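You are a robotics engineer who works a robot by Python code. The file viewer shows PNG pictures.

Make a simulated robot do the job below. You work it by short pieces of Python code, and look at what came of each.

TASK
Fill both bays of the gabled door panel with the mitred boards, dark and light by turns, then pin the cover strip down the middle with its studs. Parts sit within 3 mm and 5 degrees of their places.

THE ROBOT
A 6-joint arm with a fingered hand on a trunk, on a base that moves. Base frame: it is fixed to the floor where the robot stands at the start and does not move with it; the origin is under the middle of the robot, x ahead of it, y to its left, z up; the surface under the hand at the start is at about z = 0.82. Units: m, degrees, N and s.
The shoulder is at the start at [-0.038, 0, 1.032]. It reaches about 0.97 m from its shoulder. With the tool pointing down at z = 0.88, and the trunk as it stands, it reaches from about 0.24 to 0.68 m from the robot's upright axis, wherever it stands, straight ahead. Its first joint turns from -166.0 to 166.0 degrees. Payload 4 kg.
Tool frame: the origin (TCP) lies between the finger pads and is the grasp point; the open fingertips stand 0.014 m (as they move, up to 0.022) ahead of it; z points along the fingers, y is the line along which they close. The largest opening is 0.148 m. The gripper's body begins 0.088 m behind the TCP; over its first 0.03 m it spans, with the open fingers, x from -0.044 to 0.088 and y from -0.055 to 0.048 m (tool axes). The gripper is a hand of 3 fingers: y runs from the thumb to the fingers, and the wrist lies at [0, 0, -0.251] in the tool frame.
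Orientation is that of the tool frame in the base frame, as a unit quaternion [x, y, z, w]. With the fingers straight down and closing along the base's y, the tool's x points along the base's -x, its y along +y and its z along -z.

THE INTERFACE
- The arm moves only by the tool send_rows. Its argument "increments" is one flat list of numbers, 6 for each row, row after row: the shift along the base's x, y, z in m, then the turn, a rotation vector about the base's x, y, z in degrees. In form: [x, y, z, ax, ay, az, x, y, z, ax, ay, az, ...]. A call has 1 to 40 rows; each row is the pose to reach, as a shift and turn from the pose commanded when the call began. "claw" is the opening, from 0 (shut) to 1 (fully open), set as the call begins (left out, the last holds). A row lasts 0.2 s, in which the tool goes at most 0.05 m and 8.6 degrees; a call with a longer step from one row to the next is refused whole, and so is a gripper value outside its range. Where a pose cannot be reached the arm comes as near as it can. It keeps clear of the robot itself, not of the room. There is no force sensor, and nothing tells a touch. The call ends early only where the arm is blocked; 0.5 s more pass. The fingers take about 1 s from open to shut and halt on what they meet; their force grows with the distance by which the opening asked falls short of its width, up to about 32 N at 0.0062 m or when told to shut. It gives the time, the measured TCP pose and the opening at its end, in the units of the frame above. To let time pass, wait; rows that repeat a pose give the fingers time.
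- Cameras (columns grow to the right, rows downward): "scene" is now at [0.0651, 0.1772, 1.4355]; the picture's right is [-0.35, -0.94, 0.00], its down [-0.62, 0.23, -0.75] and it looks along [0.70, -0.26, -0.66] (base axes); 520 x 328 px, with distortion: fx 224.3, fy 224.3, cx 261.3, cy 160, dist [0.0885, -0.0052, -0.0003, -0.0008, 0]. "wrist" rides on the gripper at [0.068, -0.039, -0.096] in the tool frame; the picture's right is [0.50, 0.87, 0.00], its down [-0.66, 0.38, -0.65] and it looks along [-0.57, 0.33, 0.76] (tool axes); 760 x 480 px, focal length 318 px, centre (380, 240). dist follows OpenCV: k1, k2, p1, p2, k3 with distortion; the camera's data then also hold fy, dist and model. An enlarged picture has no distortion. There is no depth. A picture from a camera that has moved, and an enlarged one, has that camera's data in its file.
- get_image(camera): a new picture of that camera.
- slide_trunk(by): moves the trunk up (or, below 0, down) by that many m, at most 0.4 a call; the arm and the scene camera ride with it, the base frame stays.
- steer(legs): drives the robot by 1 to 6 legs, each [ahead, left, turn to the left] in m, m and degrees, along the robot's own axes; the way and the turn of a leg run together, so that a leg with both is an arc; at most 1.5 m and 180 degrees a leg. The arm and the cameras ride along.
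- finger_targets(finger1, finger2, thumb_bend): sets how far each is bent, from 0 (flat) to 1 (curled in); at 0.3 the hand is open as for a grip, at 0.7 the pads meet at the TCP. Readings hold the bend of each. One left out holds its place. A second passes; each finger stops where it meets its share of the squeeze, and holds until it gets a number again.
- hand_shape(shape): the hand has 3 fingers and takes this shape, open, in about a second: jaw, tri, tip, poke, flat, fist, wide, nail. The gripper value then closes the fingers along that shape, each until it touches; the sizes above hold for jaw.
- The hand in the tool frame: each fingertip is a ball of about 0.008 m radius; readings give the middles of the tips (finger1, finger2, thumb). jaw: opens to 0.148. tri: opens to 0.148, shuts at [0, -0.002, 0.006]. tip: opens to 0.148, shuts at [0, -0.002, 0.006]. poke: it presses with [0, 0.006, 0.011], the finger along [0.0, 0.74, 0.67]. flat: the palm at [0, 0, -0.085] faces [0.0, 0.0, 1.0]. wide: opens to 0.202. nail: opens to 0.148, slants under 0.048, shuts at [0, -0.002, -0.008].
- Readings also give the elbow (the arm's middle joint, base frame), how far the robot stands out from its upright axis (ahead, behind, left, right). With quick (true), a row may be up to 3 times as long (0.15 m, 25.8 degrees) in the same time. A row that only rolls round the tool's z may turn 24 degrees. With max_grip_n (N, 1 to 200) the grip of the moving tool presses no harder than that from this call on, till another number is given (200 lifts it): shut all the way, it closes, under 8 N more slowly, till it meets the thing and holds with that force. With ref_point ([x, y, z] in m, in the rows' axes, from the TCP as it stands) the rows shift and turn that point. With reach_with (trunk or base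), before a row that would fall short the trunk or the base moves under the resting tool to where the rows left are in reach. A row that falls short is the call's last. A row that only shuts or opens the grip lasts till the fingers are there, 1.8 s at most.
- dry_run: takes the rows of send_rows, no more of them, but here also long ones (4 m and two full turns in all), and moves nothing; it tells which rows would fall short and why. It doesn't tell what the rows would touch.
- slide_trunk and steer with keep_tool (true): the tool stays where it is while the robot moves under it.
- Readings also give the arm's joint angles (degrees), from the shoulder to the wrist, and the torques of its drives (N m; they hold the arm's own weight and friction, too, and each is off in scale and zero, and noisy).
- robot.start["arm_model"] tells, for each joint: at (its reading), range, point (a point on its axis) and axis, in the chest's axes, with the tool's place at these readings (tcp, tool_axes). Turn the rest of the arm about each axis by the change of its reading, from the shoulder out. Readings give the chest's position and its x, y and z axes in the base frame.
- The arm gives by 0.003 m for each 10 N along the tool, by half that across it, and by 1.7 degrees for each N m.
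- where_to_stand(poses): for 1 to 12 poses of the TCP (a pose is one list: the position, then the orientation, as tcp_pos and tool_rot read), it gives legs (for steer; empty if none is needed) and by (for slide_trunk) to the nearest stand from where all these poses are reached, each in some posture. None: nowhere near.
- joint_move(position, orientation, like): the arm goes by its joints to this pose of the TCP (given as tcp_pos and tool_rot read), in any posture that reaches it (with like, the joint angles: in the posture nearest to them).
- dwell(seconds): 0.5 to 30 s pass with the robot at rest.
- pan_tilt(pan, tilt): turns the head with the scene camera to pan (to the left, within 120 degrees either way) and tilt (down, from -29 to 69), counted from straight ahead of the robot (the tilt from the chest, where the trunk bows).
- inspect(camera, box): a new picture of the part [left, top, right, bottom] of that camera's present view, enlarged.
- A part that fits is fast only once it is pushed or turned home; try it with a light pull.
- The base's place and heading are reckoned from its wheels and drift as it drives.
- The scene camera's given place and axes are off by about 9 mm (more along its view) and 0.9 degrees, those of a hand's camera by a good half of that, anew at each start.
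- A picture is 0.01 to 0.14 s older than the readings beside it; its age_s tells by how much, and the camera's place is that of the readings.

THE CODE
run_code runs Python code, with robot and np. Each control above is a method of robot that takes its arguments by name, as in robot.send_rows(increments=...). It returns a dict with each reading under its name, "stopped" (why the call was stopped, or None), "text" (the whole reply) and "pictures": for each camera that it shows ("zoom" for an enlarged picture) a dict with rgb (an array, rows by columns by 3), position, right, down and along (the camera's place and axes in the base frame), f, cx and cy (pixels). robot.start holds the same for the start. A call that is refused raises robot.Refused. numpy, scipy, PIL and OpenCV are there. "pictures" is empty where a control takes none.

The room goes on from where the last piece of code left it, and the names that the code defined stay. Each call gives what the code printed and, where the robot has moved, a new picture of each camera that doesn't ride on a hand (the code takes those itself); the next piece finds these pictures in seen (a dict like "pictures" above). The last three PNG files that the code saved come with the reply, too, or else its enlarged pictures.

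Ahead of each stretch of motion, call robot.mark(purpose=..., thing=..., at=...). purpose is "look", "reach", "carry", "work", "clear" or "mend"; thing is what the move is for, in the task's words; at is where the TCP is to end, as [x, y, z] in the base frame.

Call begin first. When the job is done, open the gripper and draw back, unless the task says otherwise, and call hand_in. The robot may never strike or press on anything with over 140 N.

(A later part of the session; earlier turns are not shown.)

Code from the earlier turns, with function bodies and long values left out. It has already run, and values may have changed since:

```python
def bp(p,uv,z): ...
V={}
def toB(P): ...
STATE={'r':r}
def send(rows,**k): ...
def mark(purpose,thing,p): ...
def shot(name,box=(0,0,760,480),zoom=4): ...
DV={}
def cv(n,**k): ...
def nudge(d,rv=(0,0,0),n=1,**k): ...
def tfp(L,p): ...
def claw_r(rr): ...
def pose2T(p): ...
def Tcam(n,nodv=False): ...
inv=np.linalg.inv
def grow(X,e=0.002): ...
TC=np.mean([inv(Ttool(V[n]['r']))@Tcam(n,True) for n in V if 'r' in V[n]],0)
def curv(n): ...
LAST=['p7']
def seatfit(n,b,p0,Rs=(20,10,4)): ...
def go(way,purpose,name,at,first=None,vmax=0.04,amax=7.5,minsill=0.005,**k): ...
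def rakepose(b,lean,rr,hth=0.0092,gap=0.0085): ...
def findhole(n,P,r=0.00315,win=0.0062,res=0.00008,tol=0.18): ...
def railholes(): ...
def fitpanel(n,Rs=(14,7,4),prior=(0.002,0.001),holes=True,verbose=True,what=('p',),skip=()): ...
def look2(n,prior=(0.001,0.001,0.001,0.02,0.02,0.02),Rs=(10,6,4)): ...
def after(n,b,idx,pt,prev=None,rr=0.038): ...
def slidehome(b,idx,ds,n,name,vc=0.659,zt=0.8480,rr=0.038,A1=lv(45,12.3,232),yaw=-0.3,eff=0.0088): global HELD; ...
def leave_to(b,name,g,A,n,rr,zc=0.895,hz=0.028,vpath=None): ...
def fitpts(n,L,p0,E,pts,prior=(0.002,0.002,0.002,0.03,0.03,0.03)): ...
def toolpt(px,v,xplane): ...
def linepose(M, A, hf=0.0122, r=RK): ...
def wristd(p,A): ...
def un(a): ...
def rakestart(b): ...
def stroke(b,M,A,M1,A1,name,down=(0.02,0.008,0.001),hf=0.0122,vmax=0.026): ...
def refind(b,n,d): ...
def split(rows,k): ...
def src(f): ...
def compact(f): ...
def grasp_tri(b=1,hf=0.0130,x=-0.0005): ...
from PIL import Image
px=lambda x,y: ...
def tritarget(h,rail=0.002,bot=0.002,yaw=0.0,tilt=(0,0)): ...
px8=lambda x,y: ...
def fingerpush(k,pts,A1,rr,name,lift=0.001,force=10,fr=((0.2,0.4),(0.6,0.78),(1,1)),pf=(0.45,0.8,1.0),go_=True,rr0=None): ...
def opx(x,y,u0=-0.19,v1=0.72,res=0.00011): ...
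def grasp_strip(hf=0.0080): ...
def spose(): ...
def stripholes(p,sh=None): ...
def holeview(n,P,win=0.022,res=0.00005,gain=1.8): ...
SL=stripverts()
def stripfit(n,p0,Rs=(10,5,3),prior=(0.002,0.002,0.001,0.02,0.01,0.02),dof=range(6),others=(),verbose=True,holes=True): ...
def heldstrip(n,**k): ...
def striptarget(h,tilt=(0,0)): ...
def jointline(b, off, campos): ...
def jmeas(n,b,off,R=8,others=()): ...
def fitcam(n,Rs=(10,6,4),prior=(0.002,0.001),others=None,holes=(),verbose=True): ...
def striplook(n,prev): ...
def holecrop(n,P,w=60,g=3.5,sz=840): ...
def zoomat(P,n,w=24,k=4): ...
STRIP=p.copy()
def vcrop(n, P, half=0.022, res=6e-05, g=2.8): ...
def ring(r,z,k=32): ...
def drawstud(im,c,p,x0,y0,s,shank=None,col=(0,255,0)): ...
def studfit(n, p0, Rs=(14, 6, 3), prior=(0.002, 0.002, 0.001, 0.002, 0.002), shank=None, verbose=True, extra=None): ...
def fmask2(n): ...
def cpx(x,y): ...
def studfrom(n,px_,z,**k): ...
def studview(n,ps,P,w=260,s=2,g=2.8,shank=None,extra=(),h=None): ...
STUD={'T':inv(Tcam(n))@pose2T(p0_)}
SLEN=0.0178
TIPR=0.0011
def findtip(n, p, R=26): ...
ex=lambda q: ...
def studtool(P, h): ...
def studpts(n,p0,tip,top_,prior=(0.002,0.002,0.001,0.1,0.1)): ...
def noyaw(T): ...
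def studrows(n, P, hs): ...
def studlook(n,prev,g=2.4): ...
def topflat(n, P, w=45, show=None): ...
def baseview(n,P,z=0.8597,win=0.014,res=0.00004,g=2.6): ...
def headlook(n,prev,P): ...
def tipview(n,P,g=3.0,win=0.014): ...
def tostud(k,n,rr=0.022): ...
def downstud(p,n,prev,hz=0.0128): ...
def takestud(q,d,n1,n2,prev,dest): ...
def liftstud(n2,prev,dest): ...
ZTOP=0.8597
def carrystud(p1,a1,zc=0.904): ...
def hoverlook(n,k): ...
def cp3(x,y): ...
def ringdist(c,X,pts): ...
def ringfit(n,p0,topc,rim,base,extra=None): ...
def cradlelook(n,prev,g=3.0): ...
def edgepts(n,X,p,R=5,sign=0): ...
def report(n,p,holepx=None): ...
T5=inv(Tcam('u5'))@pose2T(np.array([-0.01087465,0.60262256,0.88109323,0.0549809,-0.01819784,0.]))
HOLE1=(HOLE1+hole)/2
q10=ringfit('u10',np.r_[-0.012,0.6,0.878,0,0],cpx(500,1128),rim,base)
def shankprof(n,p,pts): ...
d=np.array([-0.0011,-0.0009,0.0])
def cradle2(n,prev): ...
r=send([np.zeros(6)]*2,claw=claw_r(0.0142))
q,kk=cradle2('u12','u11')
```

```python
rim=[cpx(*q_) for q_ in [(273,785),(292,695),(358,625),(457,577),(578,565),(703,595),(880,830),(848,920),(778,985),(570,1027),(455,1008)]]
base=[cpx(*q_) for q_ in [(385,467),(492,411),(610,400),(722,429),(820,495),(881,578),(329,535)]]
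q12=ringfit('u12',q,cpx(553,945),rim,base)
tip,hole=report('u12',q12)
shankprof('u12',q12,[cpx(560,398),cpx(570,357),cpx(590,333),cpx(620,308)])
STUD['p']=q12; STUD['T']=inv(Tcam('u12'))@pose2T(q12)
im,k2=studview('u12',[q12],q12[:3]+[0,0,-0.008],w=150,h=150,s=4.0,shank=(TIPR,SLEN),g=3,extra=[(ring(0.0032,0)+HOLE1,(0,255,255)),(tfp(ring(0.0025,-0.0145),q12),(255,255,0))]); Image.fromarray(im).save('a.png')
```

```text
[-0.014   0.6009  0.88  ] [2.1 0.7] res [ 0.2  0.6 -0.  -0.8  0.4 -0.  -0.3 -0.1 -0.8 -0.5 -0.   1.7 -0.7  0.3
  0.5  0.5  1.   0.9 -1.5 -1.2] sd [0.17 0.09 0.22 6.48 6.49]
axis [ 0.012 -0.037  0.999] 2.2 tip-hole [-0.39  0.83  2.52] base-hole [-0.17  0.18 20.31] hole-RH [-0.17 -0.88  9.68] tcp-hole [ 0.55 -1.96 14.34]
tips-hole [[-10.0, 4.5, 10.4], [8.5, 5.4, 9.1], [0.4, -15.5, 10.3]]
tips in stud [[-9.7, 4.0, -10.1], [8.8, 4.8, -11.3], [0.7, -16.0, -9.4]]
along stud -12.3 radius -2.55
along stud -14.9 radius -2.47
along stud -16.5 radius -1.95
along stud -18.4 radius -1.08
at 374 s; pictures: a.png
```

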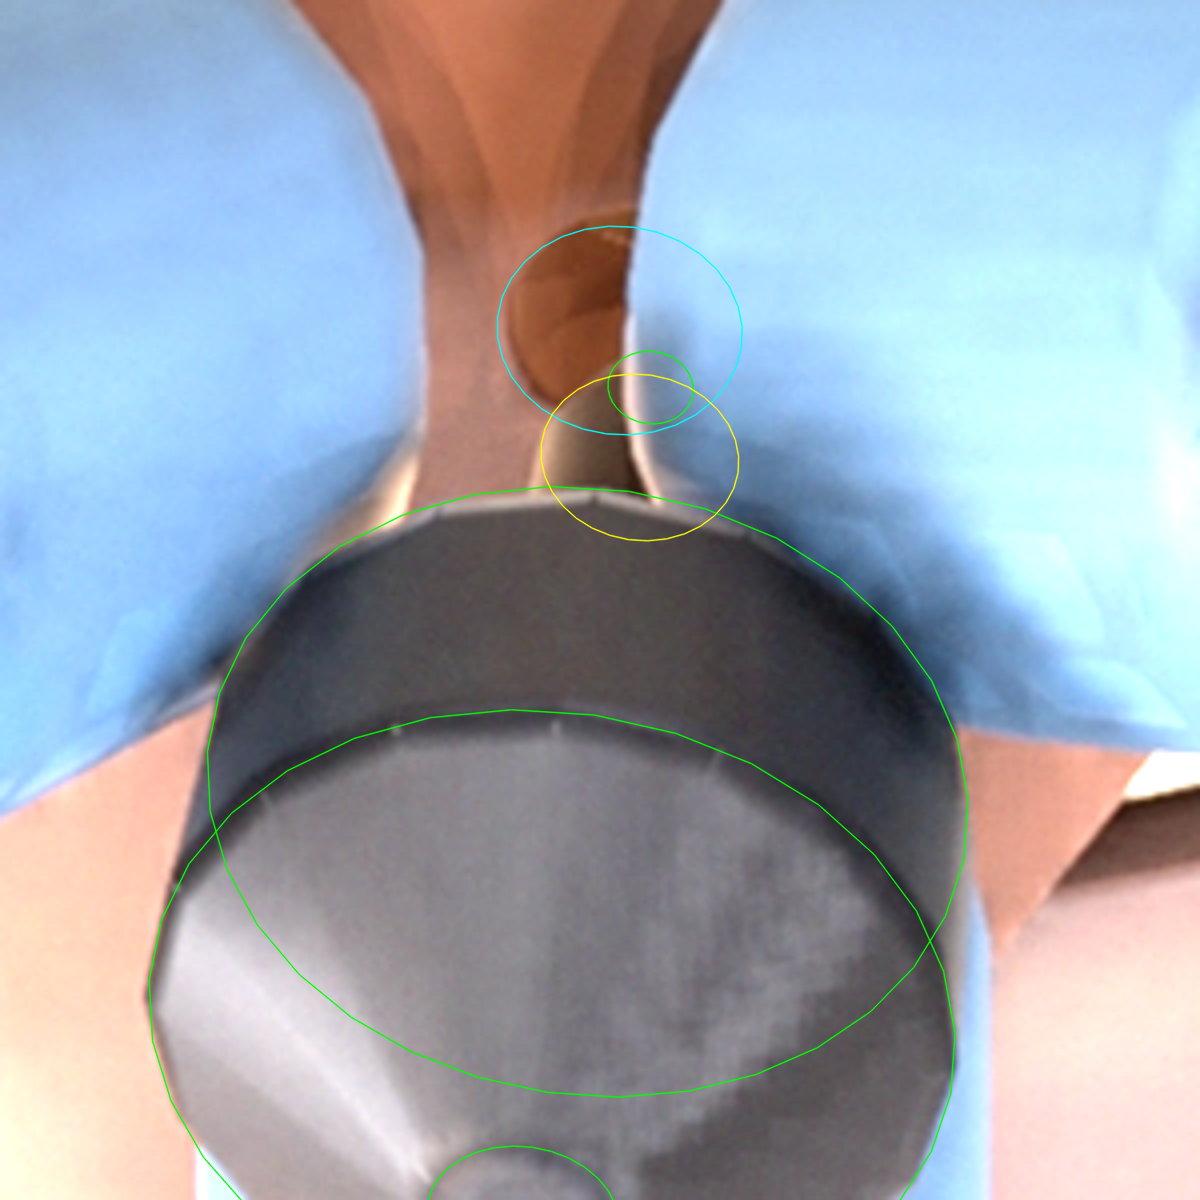

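```python
r=nudge([0.0002,-0.0006,-0.0014],n=2); print(r['fingertips'],r['finger_gap'],r['joint torques'])
r=send([np.zeros(6)]*2,claw=claw_r(0.0159)); print(r['fingertips'],r['finger_gap'],r['joint torques'])
q,kk=cradle2('u13','u12'); x0,y0,sc_=kk
```

```text
t=374.5 uvz [-0.013   0.5995  0.8734] psi/lean/dir [90.03  3.34 65.69] gap 0.0119 j [116.7, 56.5, 0.0, 81.6, 6.6, 47.9, -30.4] stop None
[[0.0092, 0.0059, 0.005], [-0.0102, 0.0068, 0.0046], [0.0001, -0.0133, 0.0047]] 0.0119 [1.43, -16.35, -0.31, -6.92, 0.05, 0.0, -0.03]
t=375.4 uvz [-0.013   0.5995  0.8736] psi/lean/dir [90.03  3.34 65.69] gap 0.0167 j [116.7, 56.5, 0.0, 81.6, 6.6, 47.9, -30.4] stop None
[[0.013, 0.007, 0.0046], [-0.0125, 0.0081, 0.0047], [0.0, -0.0147, 0.0047]] 0.0167 [1.5, -16.52, -0.14, -6.29, 0.02, 0.07, 0.0]
u13 [ 0.84 -0.44 -0.82 -0.53 -0.27 -1.14] sd [0.68 0.51 0.67 0.14 0.13 0.08] [('p32', [-0.0, -0.4]), ('p34', [-0.4, 0.2]), ('p38', [-0.4, 0.9]), ('p40', [0.0, -0.4]), ('b14', [0.1, -0.6]), ('b10', [0.5, 0.4]), ('b15', [-0.1, -0.3]), ('b9', [0.3, 0.9]), ('b11', [0.3, 0.3])]
axis [ 0.012 -0.037  0.999] 2.2 tip-hole [-0.46  0.8   1.72] base-hole [-0.24  0.14 19.51] hole-RH [-0.17 -0.88  9.68] tcp-hole [ 0.48 -1.99 13.54]
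tips-hole [[-12.6, 4.7, 8.9], [12.8, 5.9, 8.1], [0.4, -16.9, 9.6]]
tips in stud [[-12.3, 4.2, -10.9], [13.2, 5.3, -11.4], [0.8, -17.4, -9.3]]
at 376 s; pictures: scene, a.png
```

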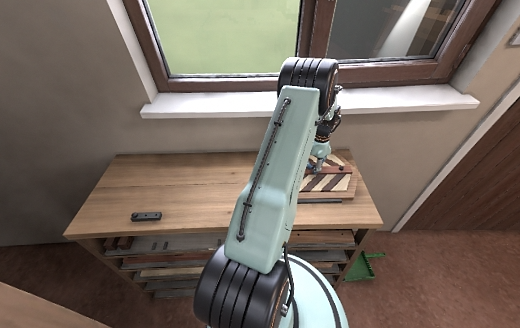

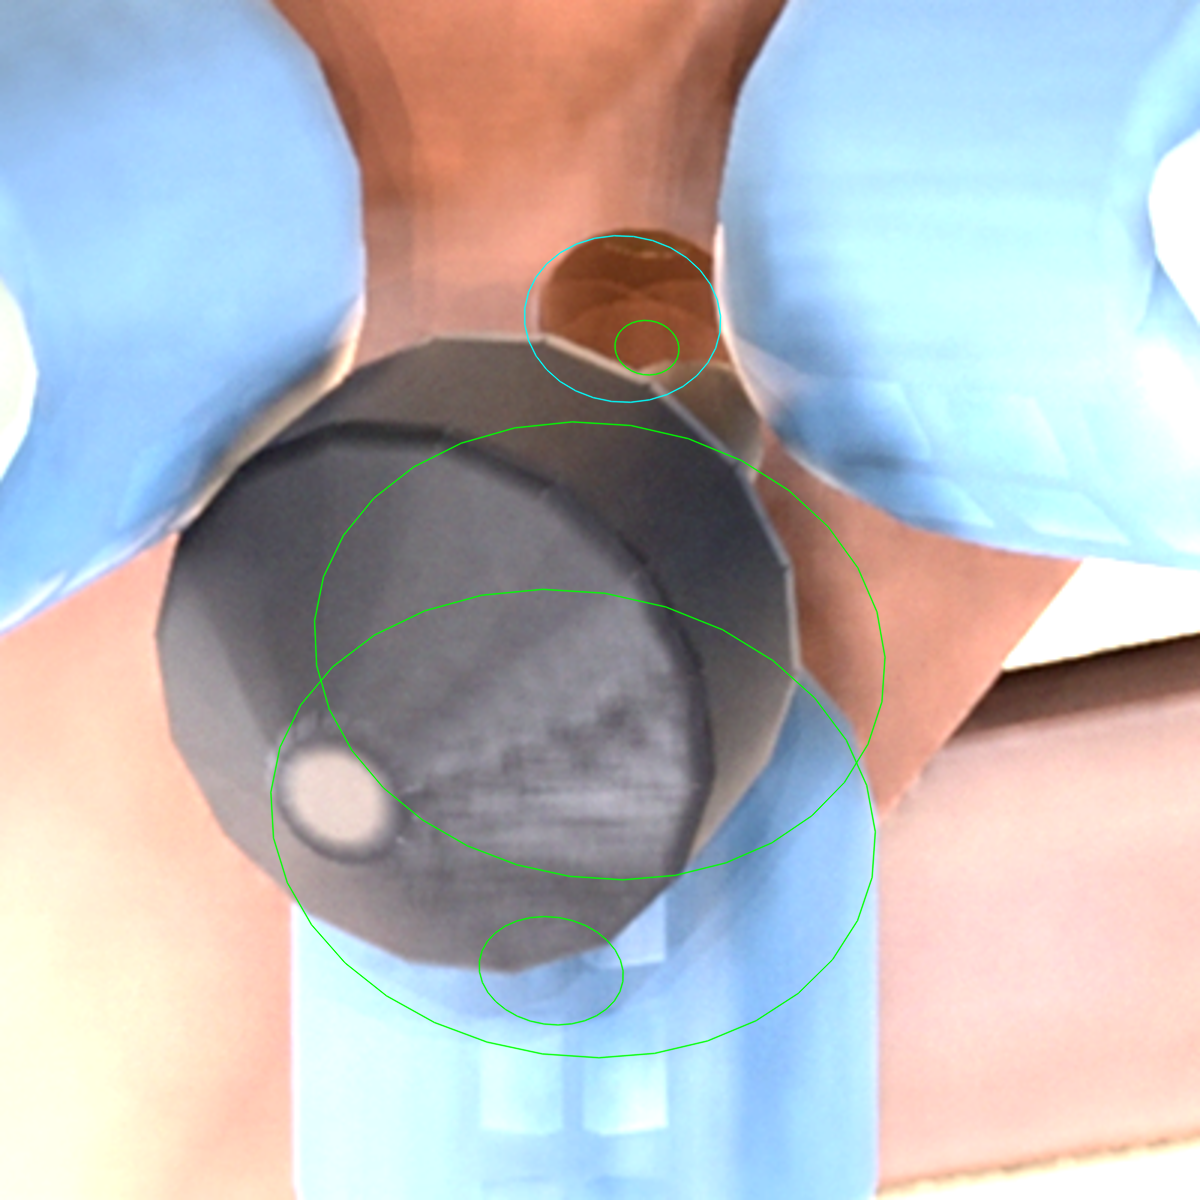

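```python
rim=[cpx(*q_) for q_ in [(180,535),(158,635),(172,740),(222,835),(305,910),(410,960),(515,970),(605,945),(675,885),(710,780),(700,665),(645,570),(550,483),(447,432),(345,425),(250,460)]]
base=[cpx(*q_) for q_ in [(345,375),(435,337),(547,335),(655,380),(740,465),(792,565),(800,670),(770,765)]]
q13=ringfit('u13',np.r_[q[:2],0.876,0.3,0,0],cpx(338,797),rim,base)
tip,hole=report('u13',q13)
STUD['p']=q13; STUD['T']=inv(Tcam('u13'))@pose2T(q13)
im,k2=studview('u13',[q13],q13[:3]+[0,0,-0.002],w=200,h=200,s=3.0,shank=(TIPR,SLEN),g=3,extra=[(ring(0.0032,0)+HOLE1,(0,255,255)),(tfp(ring(0.0025,-0.0145),q13),(255,255,0))]); Image.fromarray(im).save('a.png')
```

```text
[-0.0137  0.5987  0.8771] [21.5 -1. ] res [ 0.9 -0.1 -0.7  0.8  0.  -0.4  0.9  1.1  0.9 -0.2 -1.3 -0.5 -1.6  0.2
  1.  -0.7 -0.8 -0.4 -1.9  0.7  0.7  0.8  1.8  0.6  0.1 -2.1] sd [0.15 0.07 0.2  5.58 5.93]
axis [-0.018 -0.367  0.93 ] 21.6 tip-hole [0.39 4.46 0.82] base-hole [ 0.08 -2.07 17.38] hole-RH [-0.17 -0.88  9.68] tcp-hole [ 0.48 -1.99 13.54]
tips-hole [[-12.6, 4.7, 8.9], [12.8, 5.9, 8.1], [0.4, -16.9, 9.6]]
tips in stud [[-12.9, 3.3, -10.2], [12.6, 3.9, -11.7], [0.2, -16.7, -1.8]]
at 376 s; pictures: a.png
```

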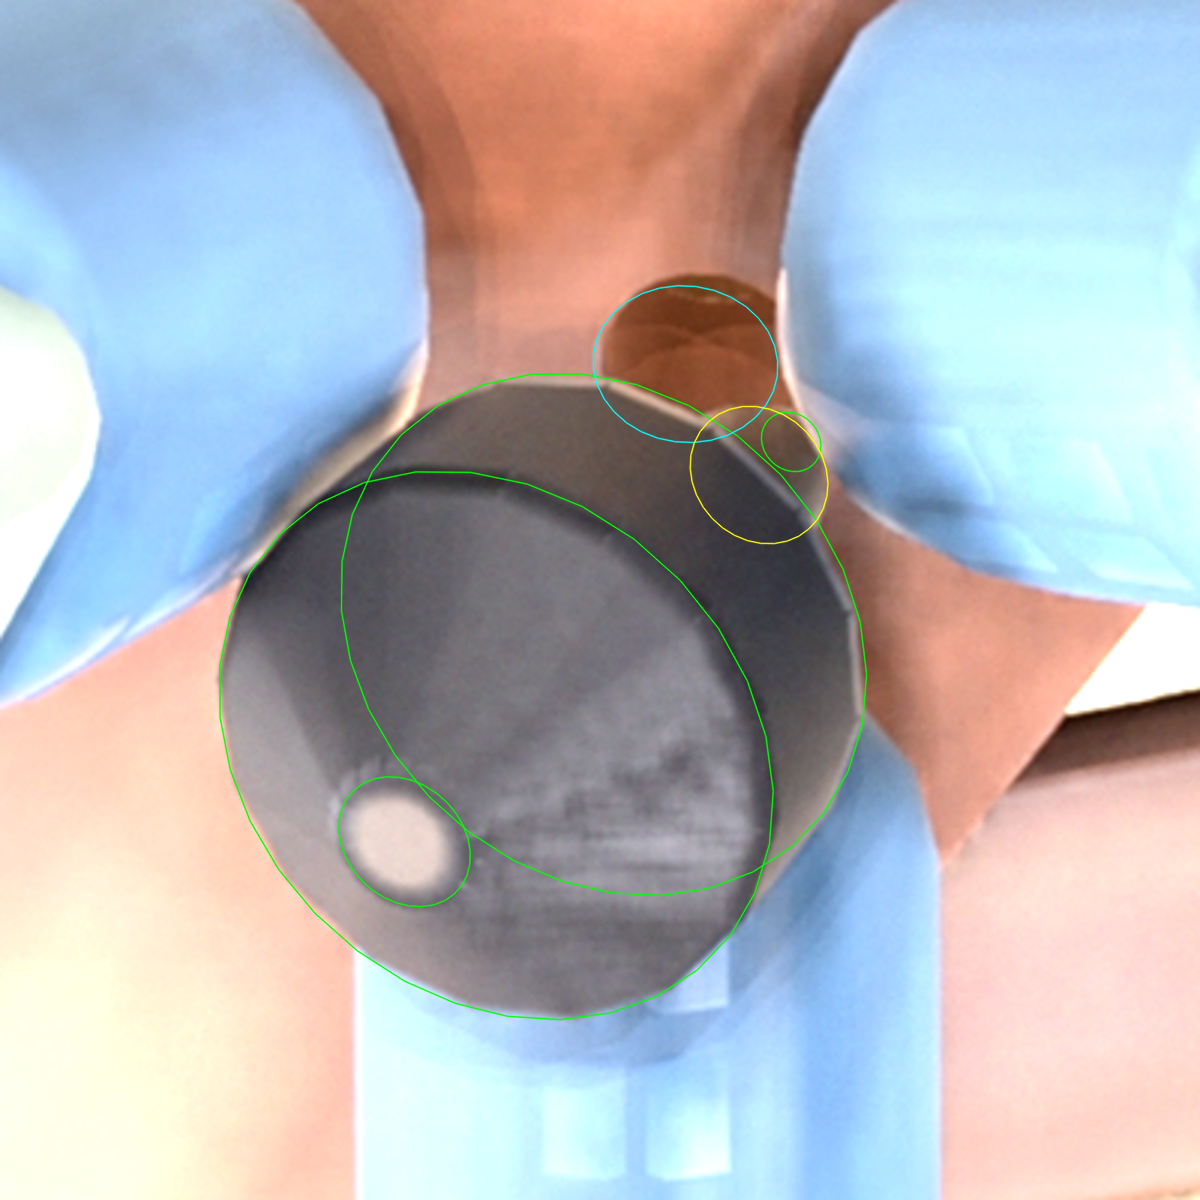

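```python
def ballsil(n,C0,rad):
    C=Tcam(n)[:3,3]; d=C0-C; D=np.linalg.norm(d); d/=D; a=np.cross(d,[0,0,1.]); a/=np.linalg.norm(a); b=np.cross(d,a)
    th=np.linspace(0,2*np.pi,48,endpoint=False); rr=rad*np.sqrt(1-(rad/D)**2)
    return C0-d*rad*rad/D+rr*(np.cos(th)[:,None]*a+np.sin(th)[:,None]*b)
def ballview(n,p,w=330,s=1.8):
    Tt=Tcam(n)@inv(TC); ex=[(ballsil(n,(Tt@np.r_[t,1])[:3],0.008),(255,0,0)) for t in V[n]['r']['fingertips']]
    im,k=studview(n,[p],(Tt@np.r_[0,0,0.003,1])[:3],w=w,h=w,s=s,shank=(TIPR,SLEN),g=2.2,extra=ex); return im,k
im,k_=ballview('u13',q13); Image.fromarray(im).save('a.png')
im,k_=ballview('u10',q10); Image.fromarray(im).save('b.png')
print(TC)
Image.fromarray(V['u13']['rgb']).resize((1520,960)).save('c.png')
```

```text
[[ 0.49464035 -0.65721368 -0.56868365  0.06793433]
 [ 0.86908807  0.37095334  0.32723012 -0.03245842]
 [-0.00410501 -0.6560974   0.75466506 -0.09486232]
 [ 0.          0.          0.          1.        ]]
at 376 s; pictures: a.png, b.png, c.png
```

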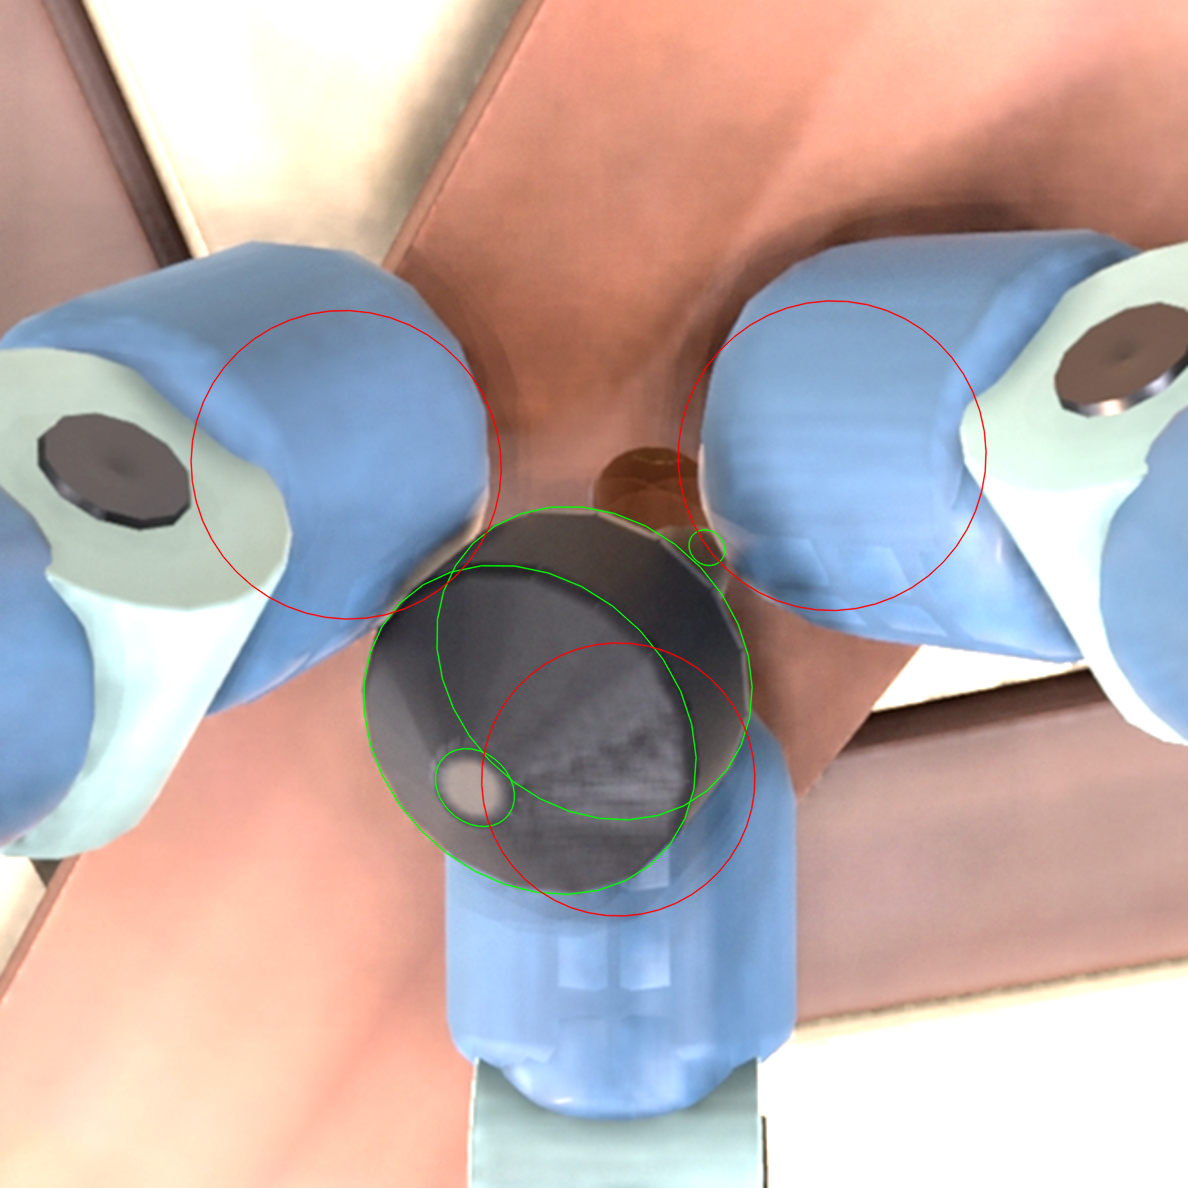

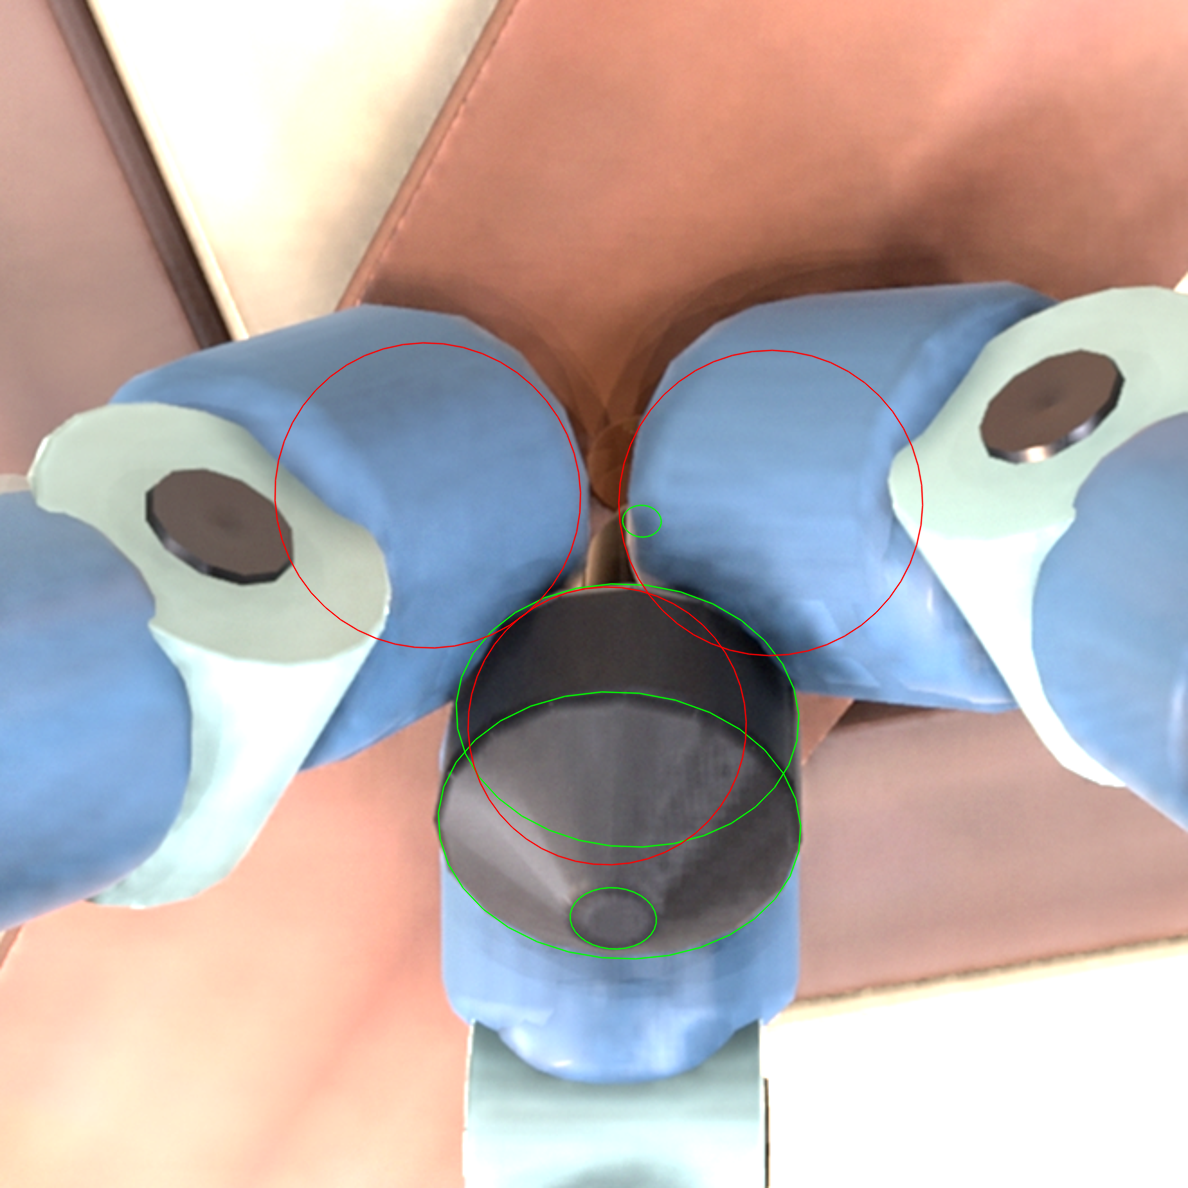

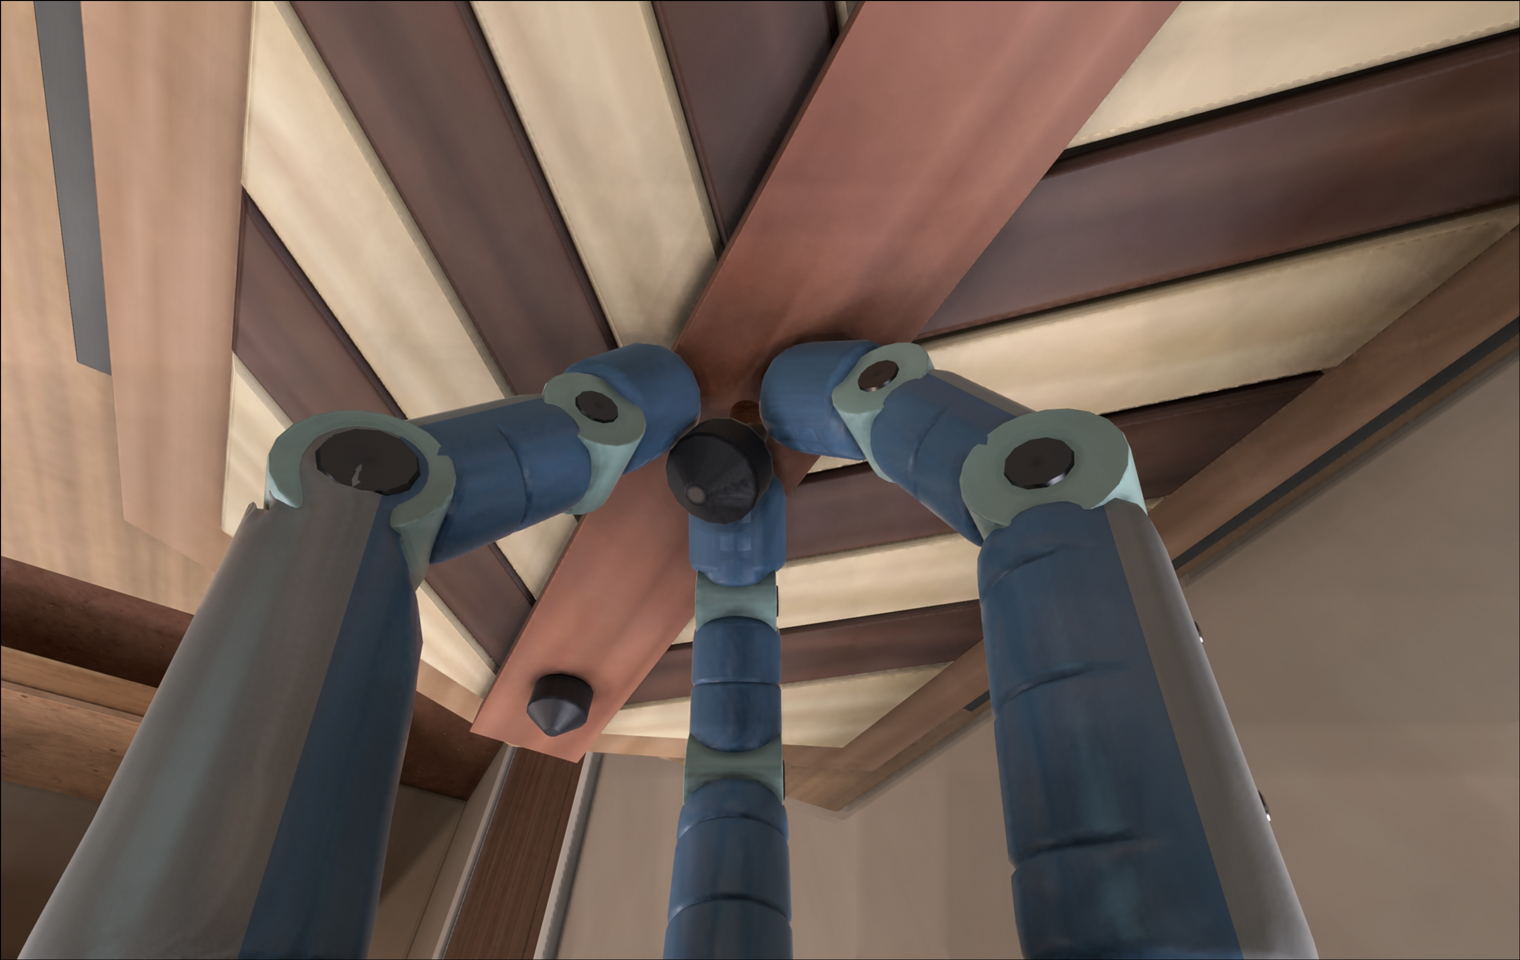

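```python
r=nudge([0,0,0.0042],n=4); print(r['fingertips'],r['finger_gap'],r['joint torques'])
def cradle3(n,prev,w=200,s=3.0):
    shot(n); LAST[0]=n; DV[n]=DV[prev].copy(); fitcam(n,Rs=(14,8,4),others=[grow(tfp(SL,STRIP))])
    q=noyaw(Tcam(n)@STUD['T']); print('tcp-hole',((curv(n)[0]-HOLE1)*1000).round(2))
    im,k=studview(n,[],q[:3]+[0,0,-0.003],w=w,h=w,s=s,g=3,extra=[(ring(0.0032,0)+HOLE1,(0,255,255))]); Image.fromarray(im).save('a.png'); return q,k
q,kk=cradle3('u14','u13'); x0,y0,sc_=kk
```

```text
t=376.7 uvz [-0.0127  0.6008  0.8773] psi/lean/dir [90.03  3.34 65.69] gap 0.0146 j [116.7, 56.1, 0.0, 81.6, 6.6, 48.2, -30.4] stop None
[[0.0126, 0.0087, 0.0064], [-0.0133, 0.0074, 0.006], [-0.0001, -0.0157, 0.0059]] 0.0146 [1.47, -16.3, -0.29, -6.43, 0.0, 0.16, 0.03]
u14 [-1.11 -0.7  -0.09 -0.13  0.17 -0.51] sd [0.7  0.53 0.7  0.14 0.14 0.09] [('p32', [0.1, -0.5]), ('p34', [-0.5, 0.3]), ('p38', [-0.4, 0.8]), ('p40', [0.1, -0.2]), ('b14', [0.1, -0.6]), ('b10', [0.6, 0.2]), ('b15', [-0.1, -0.3]), ('b9', [0.2, 0.5]), ('b11', [0.3, 0.3])]
tcp-hole [ 0.5  -2.01 17.28]
at 377 s; pictures: scene, a.png
```

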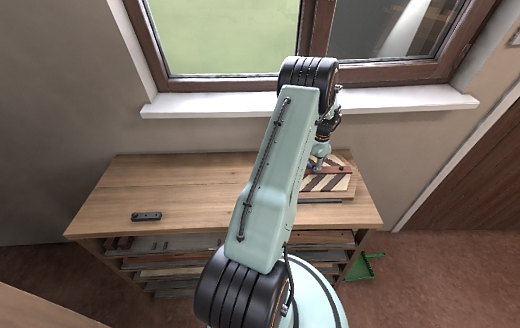

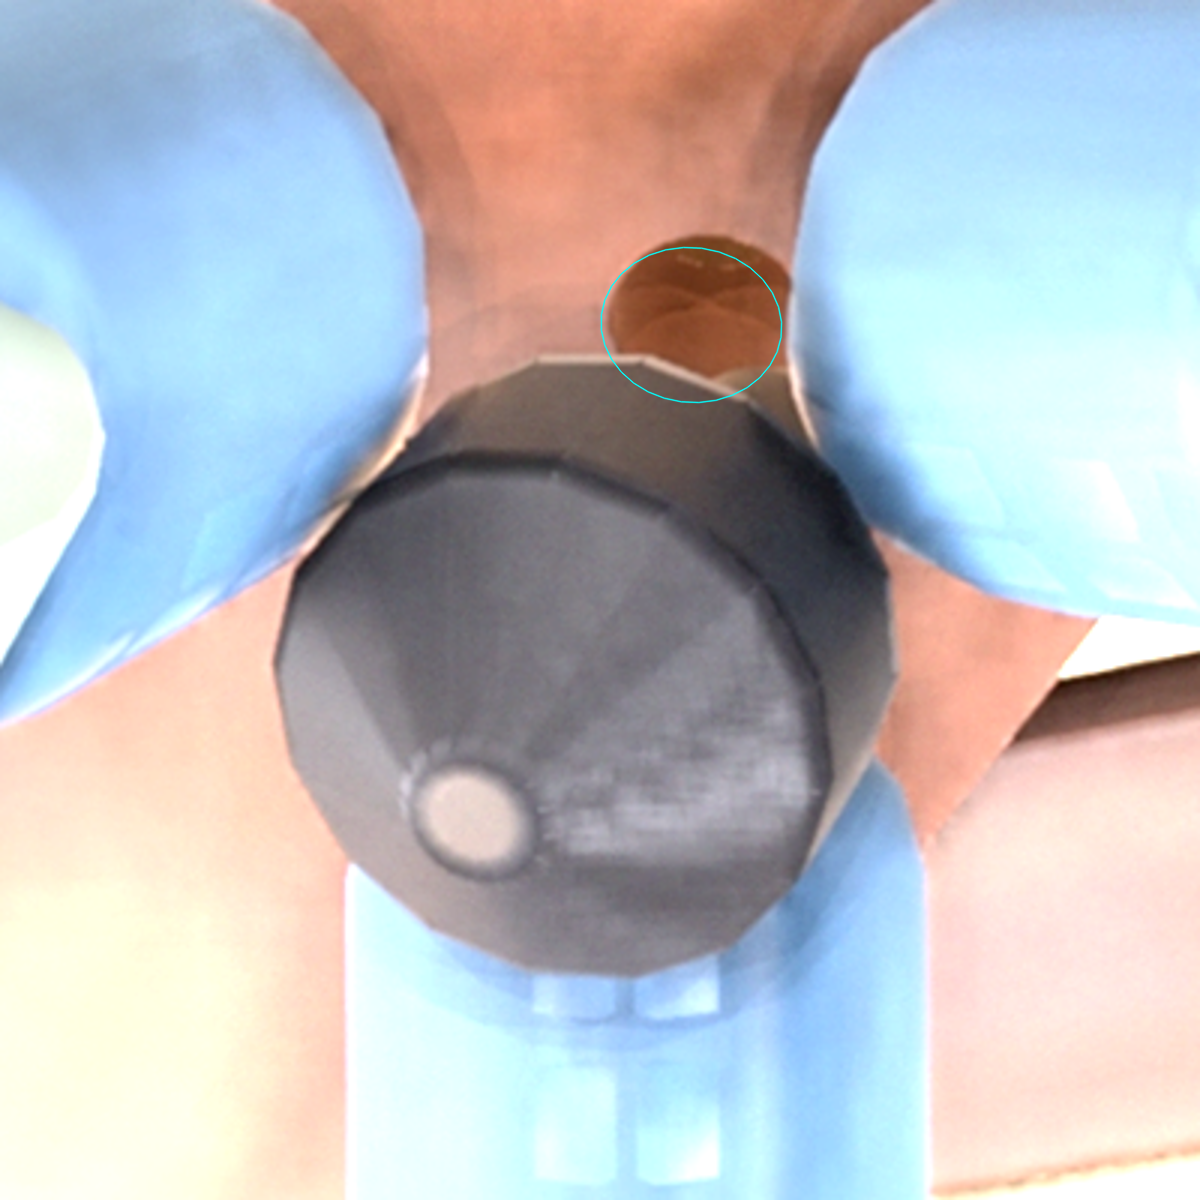

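```python
rim=[cpx(*q_) for q_ in [(295,570),(274,665),(290,765),(345,860),(430,930),(533,970),(640,977),(730,947),(795,882),(830,790),(820,685),(765,585),(670,507),(560,458),(455,453),(365,490)]]
base=[cpx(*q_) for q_ in [(445,405),(540,356),(645,354),(748,395),(830,470),(888,570),(898,675),(870,760)]]
q14=ringfit('u14',q,cpx(473,820),rim,base)
tip,hole=report('u14',q14)
hole14=bp(cv('u14'),np.array([cpx(702,315)]),ZTOP)[0]; print('hole seen',((hole14-HOLE1)*1000).round(2))
STUD['p']=q14; STUD['T']=inv(Tcam('u14'))@pose2T(q14)
im,k2=studview('u14',[q14],q14[:3]+[0,0,-0.002],w=200,h=200,s=3.0,shank=(TIPR,SLEN),g=3,extra=[(ring(0.0032,0)+HOLE1,(0,255,255)),(tfp(ring(0.0025,-0.0145),q14),(255,255,0))]); Image.fromarray(im).save('a.png')
```

```text
[-0.0137  0.5997  0.8776] [17.9 -1.3] res [ 0.8 -0.9 -0.3  0.5  0.  -0.3  0.6  1.4  0.5 -0.4 -0.2 -1.2 -1.4 -0.6
  1.3 -0.3 -1.3 -0.7  0.1 -0.2 -0.1  0.8  2.   0.8  0.1 -1.1] sd [0.15 0.07 0.2  5.79 6.15]
axis [-0.023 -0.307  0.952] 17.9 tip-hole [0.47 4.39 0.92] base-hole [ 0.06 -1.06 17.85] hole-RH [-0.17 -0.88  9.68] tcp-hole [ 0.5  -2.01 17.28]
tips-hole [[-12.3, 6.3, 10.7], [13.6, 5.1, 10.6], [0.5, -18.0, 12.2]]
tips in stud [[-12.5, 4.9, -8.8], [13.4, 3.6, -9.1], [0.4, -17.8, -0.2]]
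hole seen [-0.59  0.13  0.  ]
at 377 s; pictures: a.png
```

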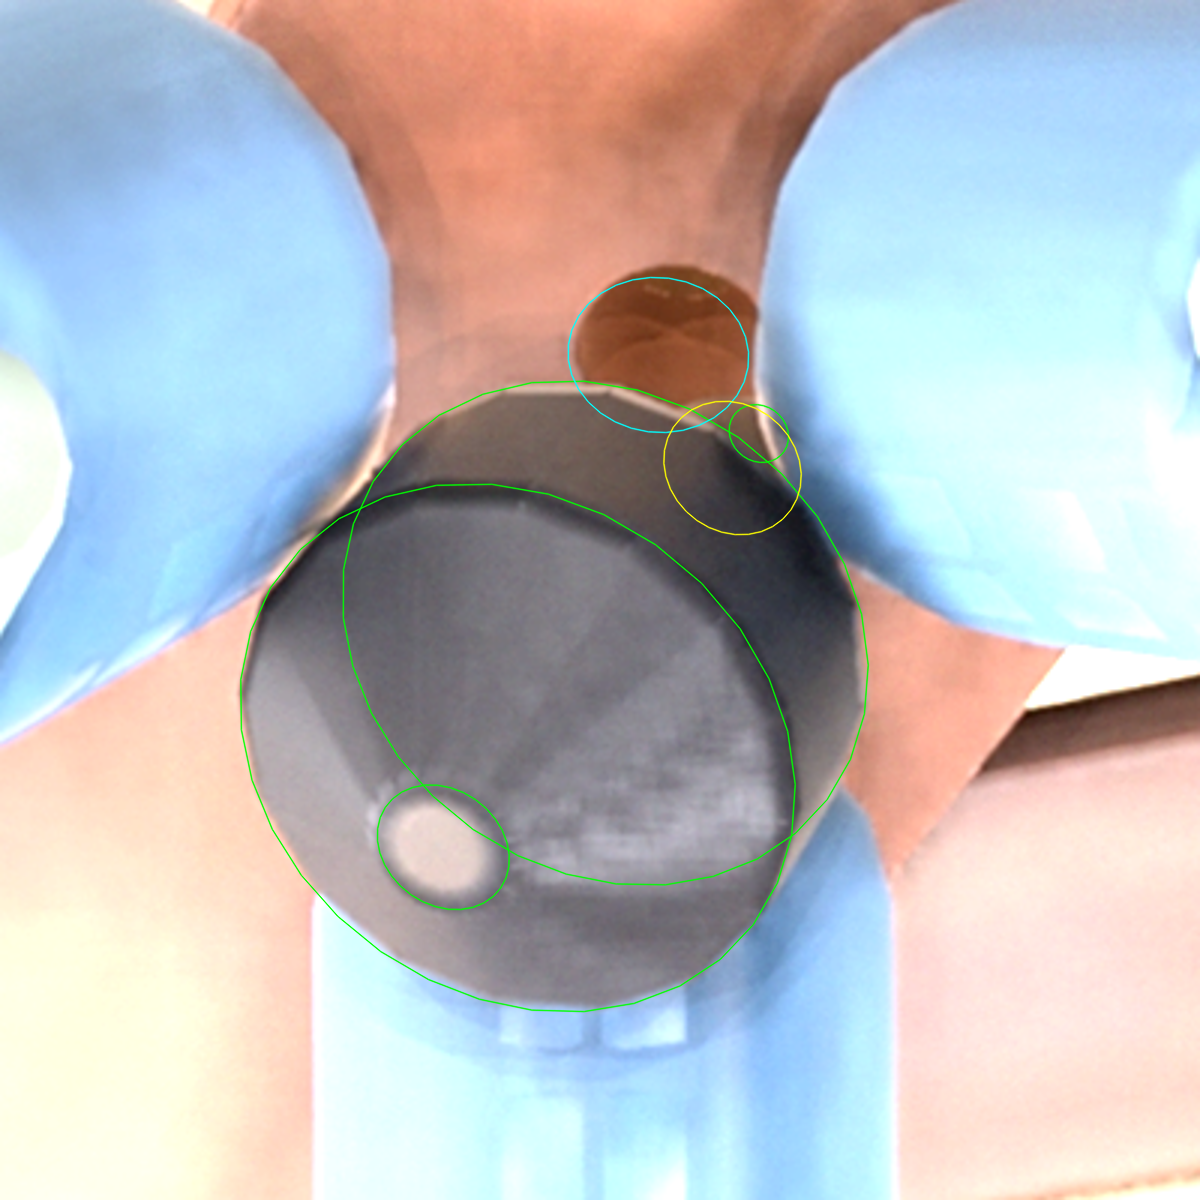

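```python
HOLE1=HOLE1+np.array([-0.00055,0.0001,0])
d=np.array([-0.0009,-0.0042,0.0022])
mark('mend','stud',curv('u14')[0]+d)
r=send([np.r_[toB(d*np.array([f,f,g])),0,0,0] for f,g in [(0,0.45),(0,0.85),(0.2,1),(0.5,1),(0.8,1),(1,1)]]); print(r['fingertips'],r['finger_gap'],r['joint torques'])
q,kk=cradle3('u15','u14'); x0,y0,sc_=kk
tip,hole=report('u15',q)
im,k2=studview('u15',[q],q[:3]+[0,0,-0.003],w=200,h=200,s=3.0,shank=(TIPR,SLEN),g=3,extra=[(ring(0.0032,0)+HOLE1,(0,255,255))]); Image.fromarray(im).save('a.png')
```

```text
t=378.4 uvz [-0.0125  0.5953  0.8791] psi/lean/dir [90.03  3.23 65.48] gap 0.0145 j [116.9, 55.4, 0.0, 82.8, 6.6, 47.8, -30.7] stop None
[[0.0126, 0.0087, 0.0064], [-0.0133, 0.0074, 0.006], [-0.0001, -0.0157, 0.0059]] 0.0145 [1.95, -16.04, -0.14, -6.37, 0.07, -0.01, -0.03]
u15 [-0.89 -0.54 -0.22 -0.52 -0.87  0.85] sd [0.72 0.56 0.71 0.15 0.15 0.09] [('p32', [0.2, -0.4]), ('p34', [-0.6, 0.3]), ('p38', [-0.4, 0.7]), ('p40', [0.2, -0.2]), ('b14', [0.1, -0.7]), ('b10', [0.7, 0.1]), ('b15', [-0.1, -0.4]), ('b9', [0.2, 0.4]), ('b11', [0.3, 0.2])]
tcp-hole [ 0.9  -6.43 19.97]
axis [-0.022 -0.307  0.952] 17.9 tip-hole [ 0.87 -0.03  3.61] base-hole [ 0.47 -5.49 20.55] hole-RH [-0.72 -0.78  9.68] tcp-hole [ 0.9  -6.43 19.97]
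tips-hole [[-11.9, 1.9, 13.4], [14.0, 0.7, 13.3], [0.9, -22.4, 14.9]]
tips in stud [[-12.5, 4.9, -8.8], [13.4, 3.6, -9.1], [0.4, -17.8, -0.2]]
at 378 s; pictures: scene, a.png
```

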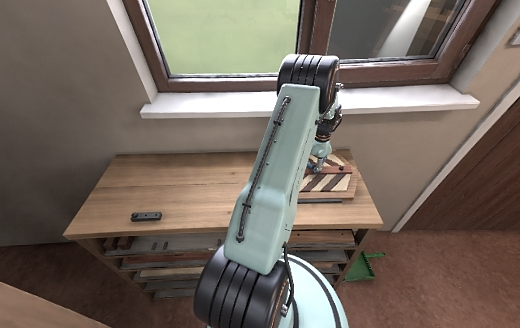

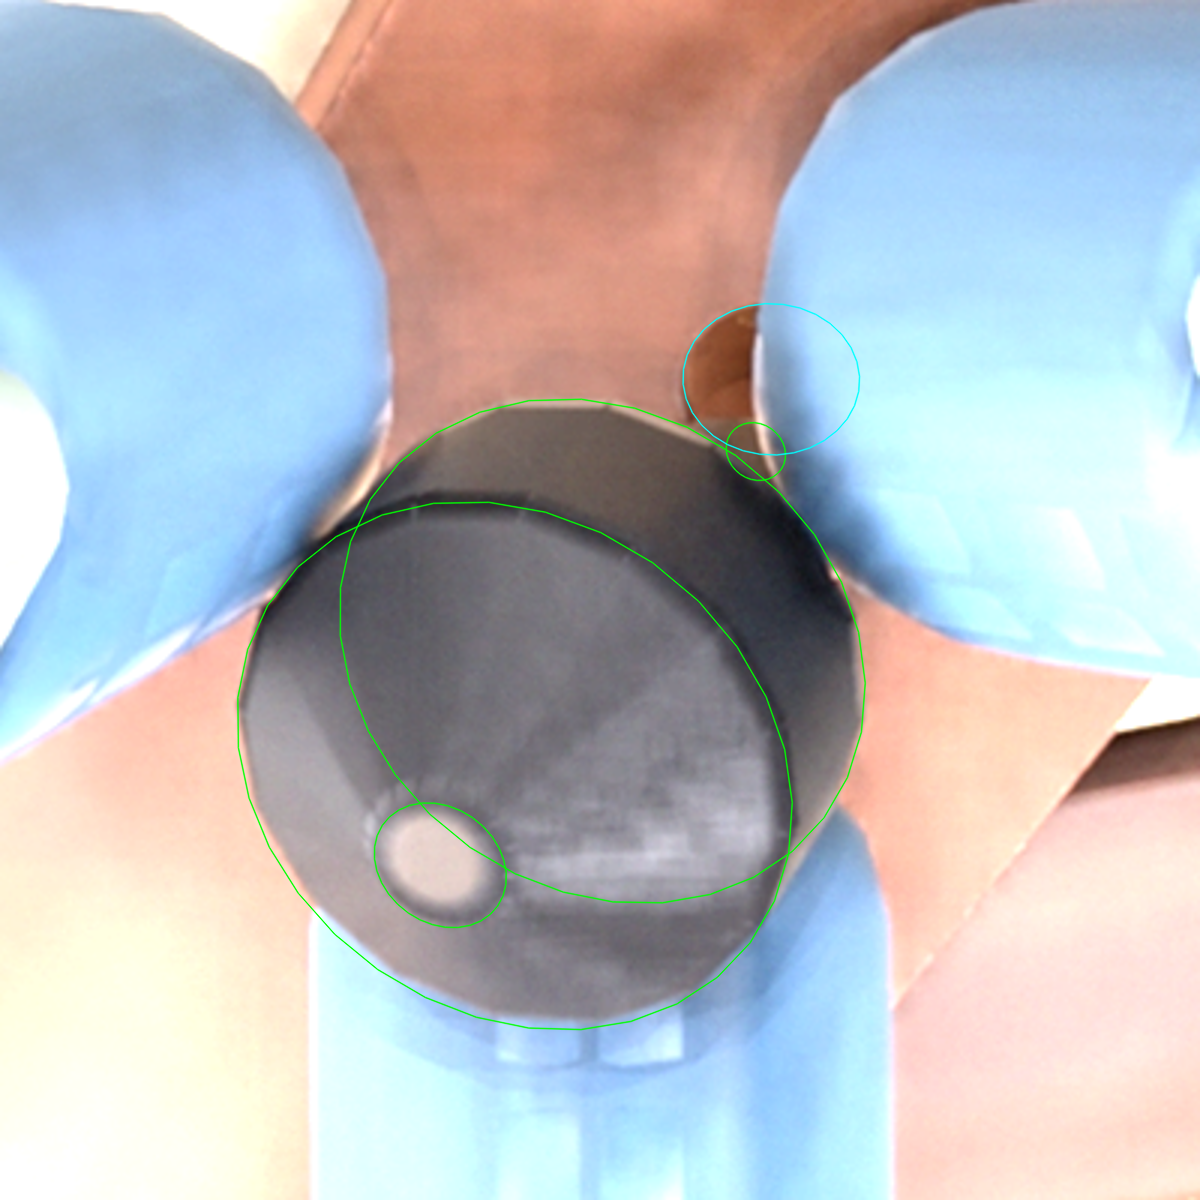

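```python
d=np.array([-0.0007,0.0,-0.0055])
r=send([np.r_[toB(d*np.array([f,f,g])),0,0,0] for f,g in [(0.6,0.2),(1,0.45),(1,0.75),(1,1)]]); print(r['fingertips'],r['finger_gap'],r['joint torques'])
q,kk=cradle3('u16','u15'); x0,y0,sc_=kk
tip,hole=report('u16',q)
im,k2=studview('u16',[q],q[:3]+[0,0,-0.003],w=200,h=200,s=3.0,shank=(TIPR,SLEN),g=3,extra=[(ring(0.0032,0)+HOLE1,(0,255,255))]); Image.fromarray(im).save('a.png')
```

```text
t=379.4 uvz [-0.0138  0.5951  0.8724] psi/lean/dir [90.03  3.23 65.48] gap 0.0145 j [116.7, 55.8, 0.0, 82.9, 6.7, 47.2, -30.6] stop None
[[0.0126, 0.0087, 0.0064], [-0.0133, 0.0074, 0.006], [-0.0001, -0.0157, 0.0059]] 0.0145 [1.14, -15.29, -0.24, -5.65, 0.07, 0.07, 0.02]
u16 [-0.82 -0.72  0.87 -0.41 -0.38 -0.35] sd [0.69 0.54 0.68 0.14 0.14 0.09] [('p32', [0.1, -0.6]), ('p34', [-0.5, 0.2]), ('p38', [-0.1, 0.8]), ('p40', [0.3, -0.3]), ('b14', [0.2, -0.7]), ('b10', [0.7, 0.1]), ('b15', [-0.1, -0.4]), ('b9', [0.4, 0.8]), ('b11', [0.3, 0.2])]
tcp-hole [-0.33 -6.52 14.36]
axis [-0.023 -0.307  0.951] 17.9 tip-hole [-0.36 -0.12 -2.  ] base-hole [-0.77 -5.58 14.94] hole-RH [-0.72 -0.78  9.68] tcp-hole [-0.33 -6.52 14.36]
tips-hole [[-13.1, 1.8, 7.8], [12.8, 0.6, 7.7], [-0.3, -22.5, 9.3]]
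tips in stud [[-12.5, 4.9, -8.8], [13.4, 3.6, -9.1], [0.4, -17.8, -0.2]]
at 380 s; pictures: scene, a.png
```

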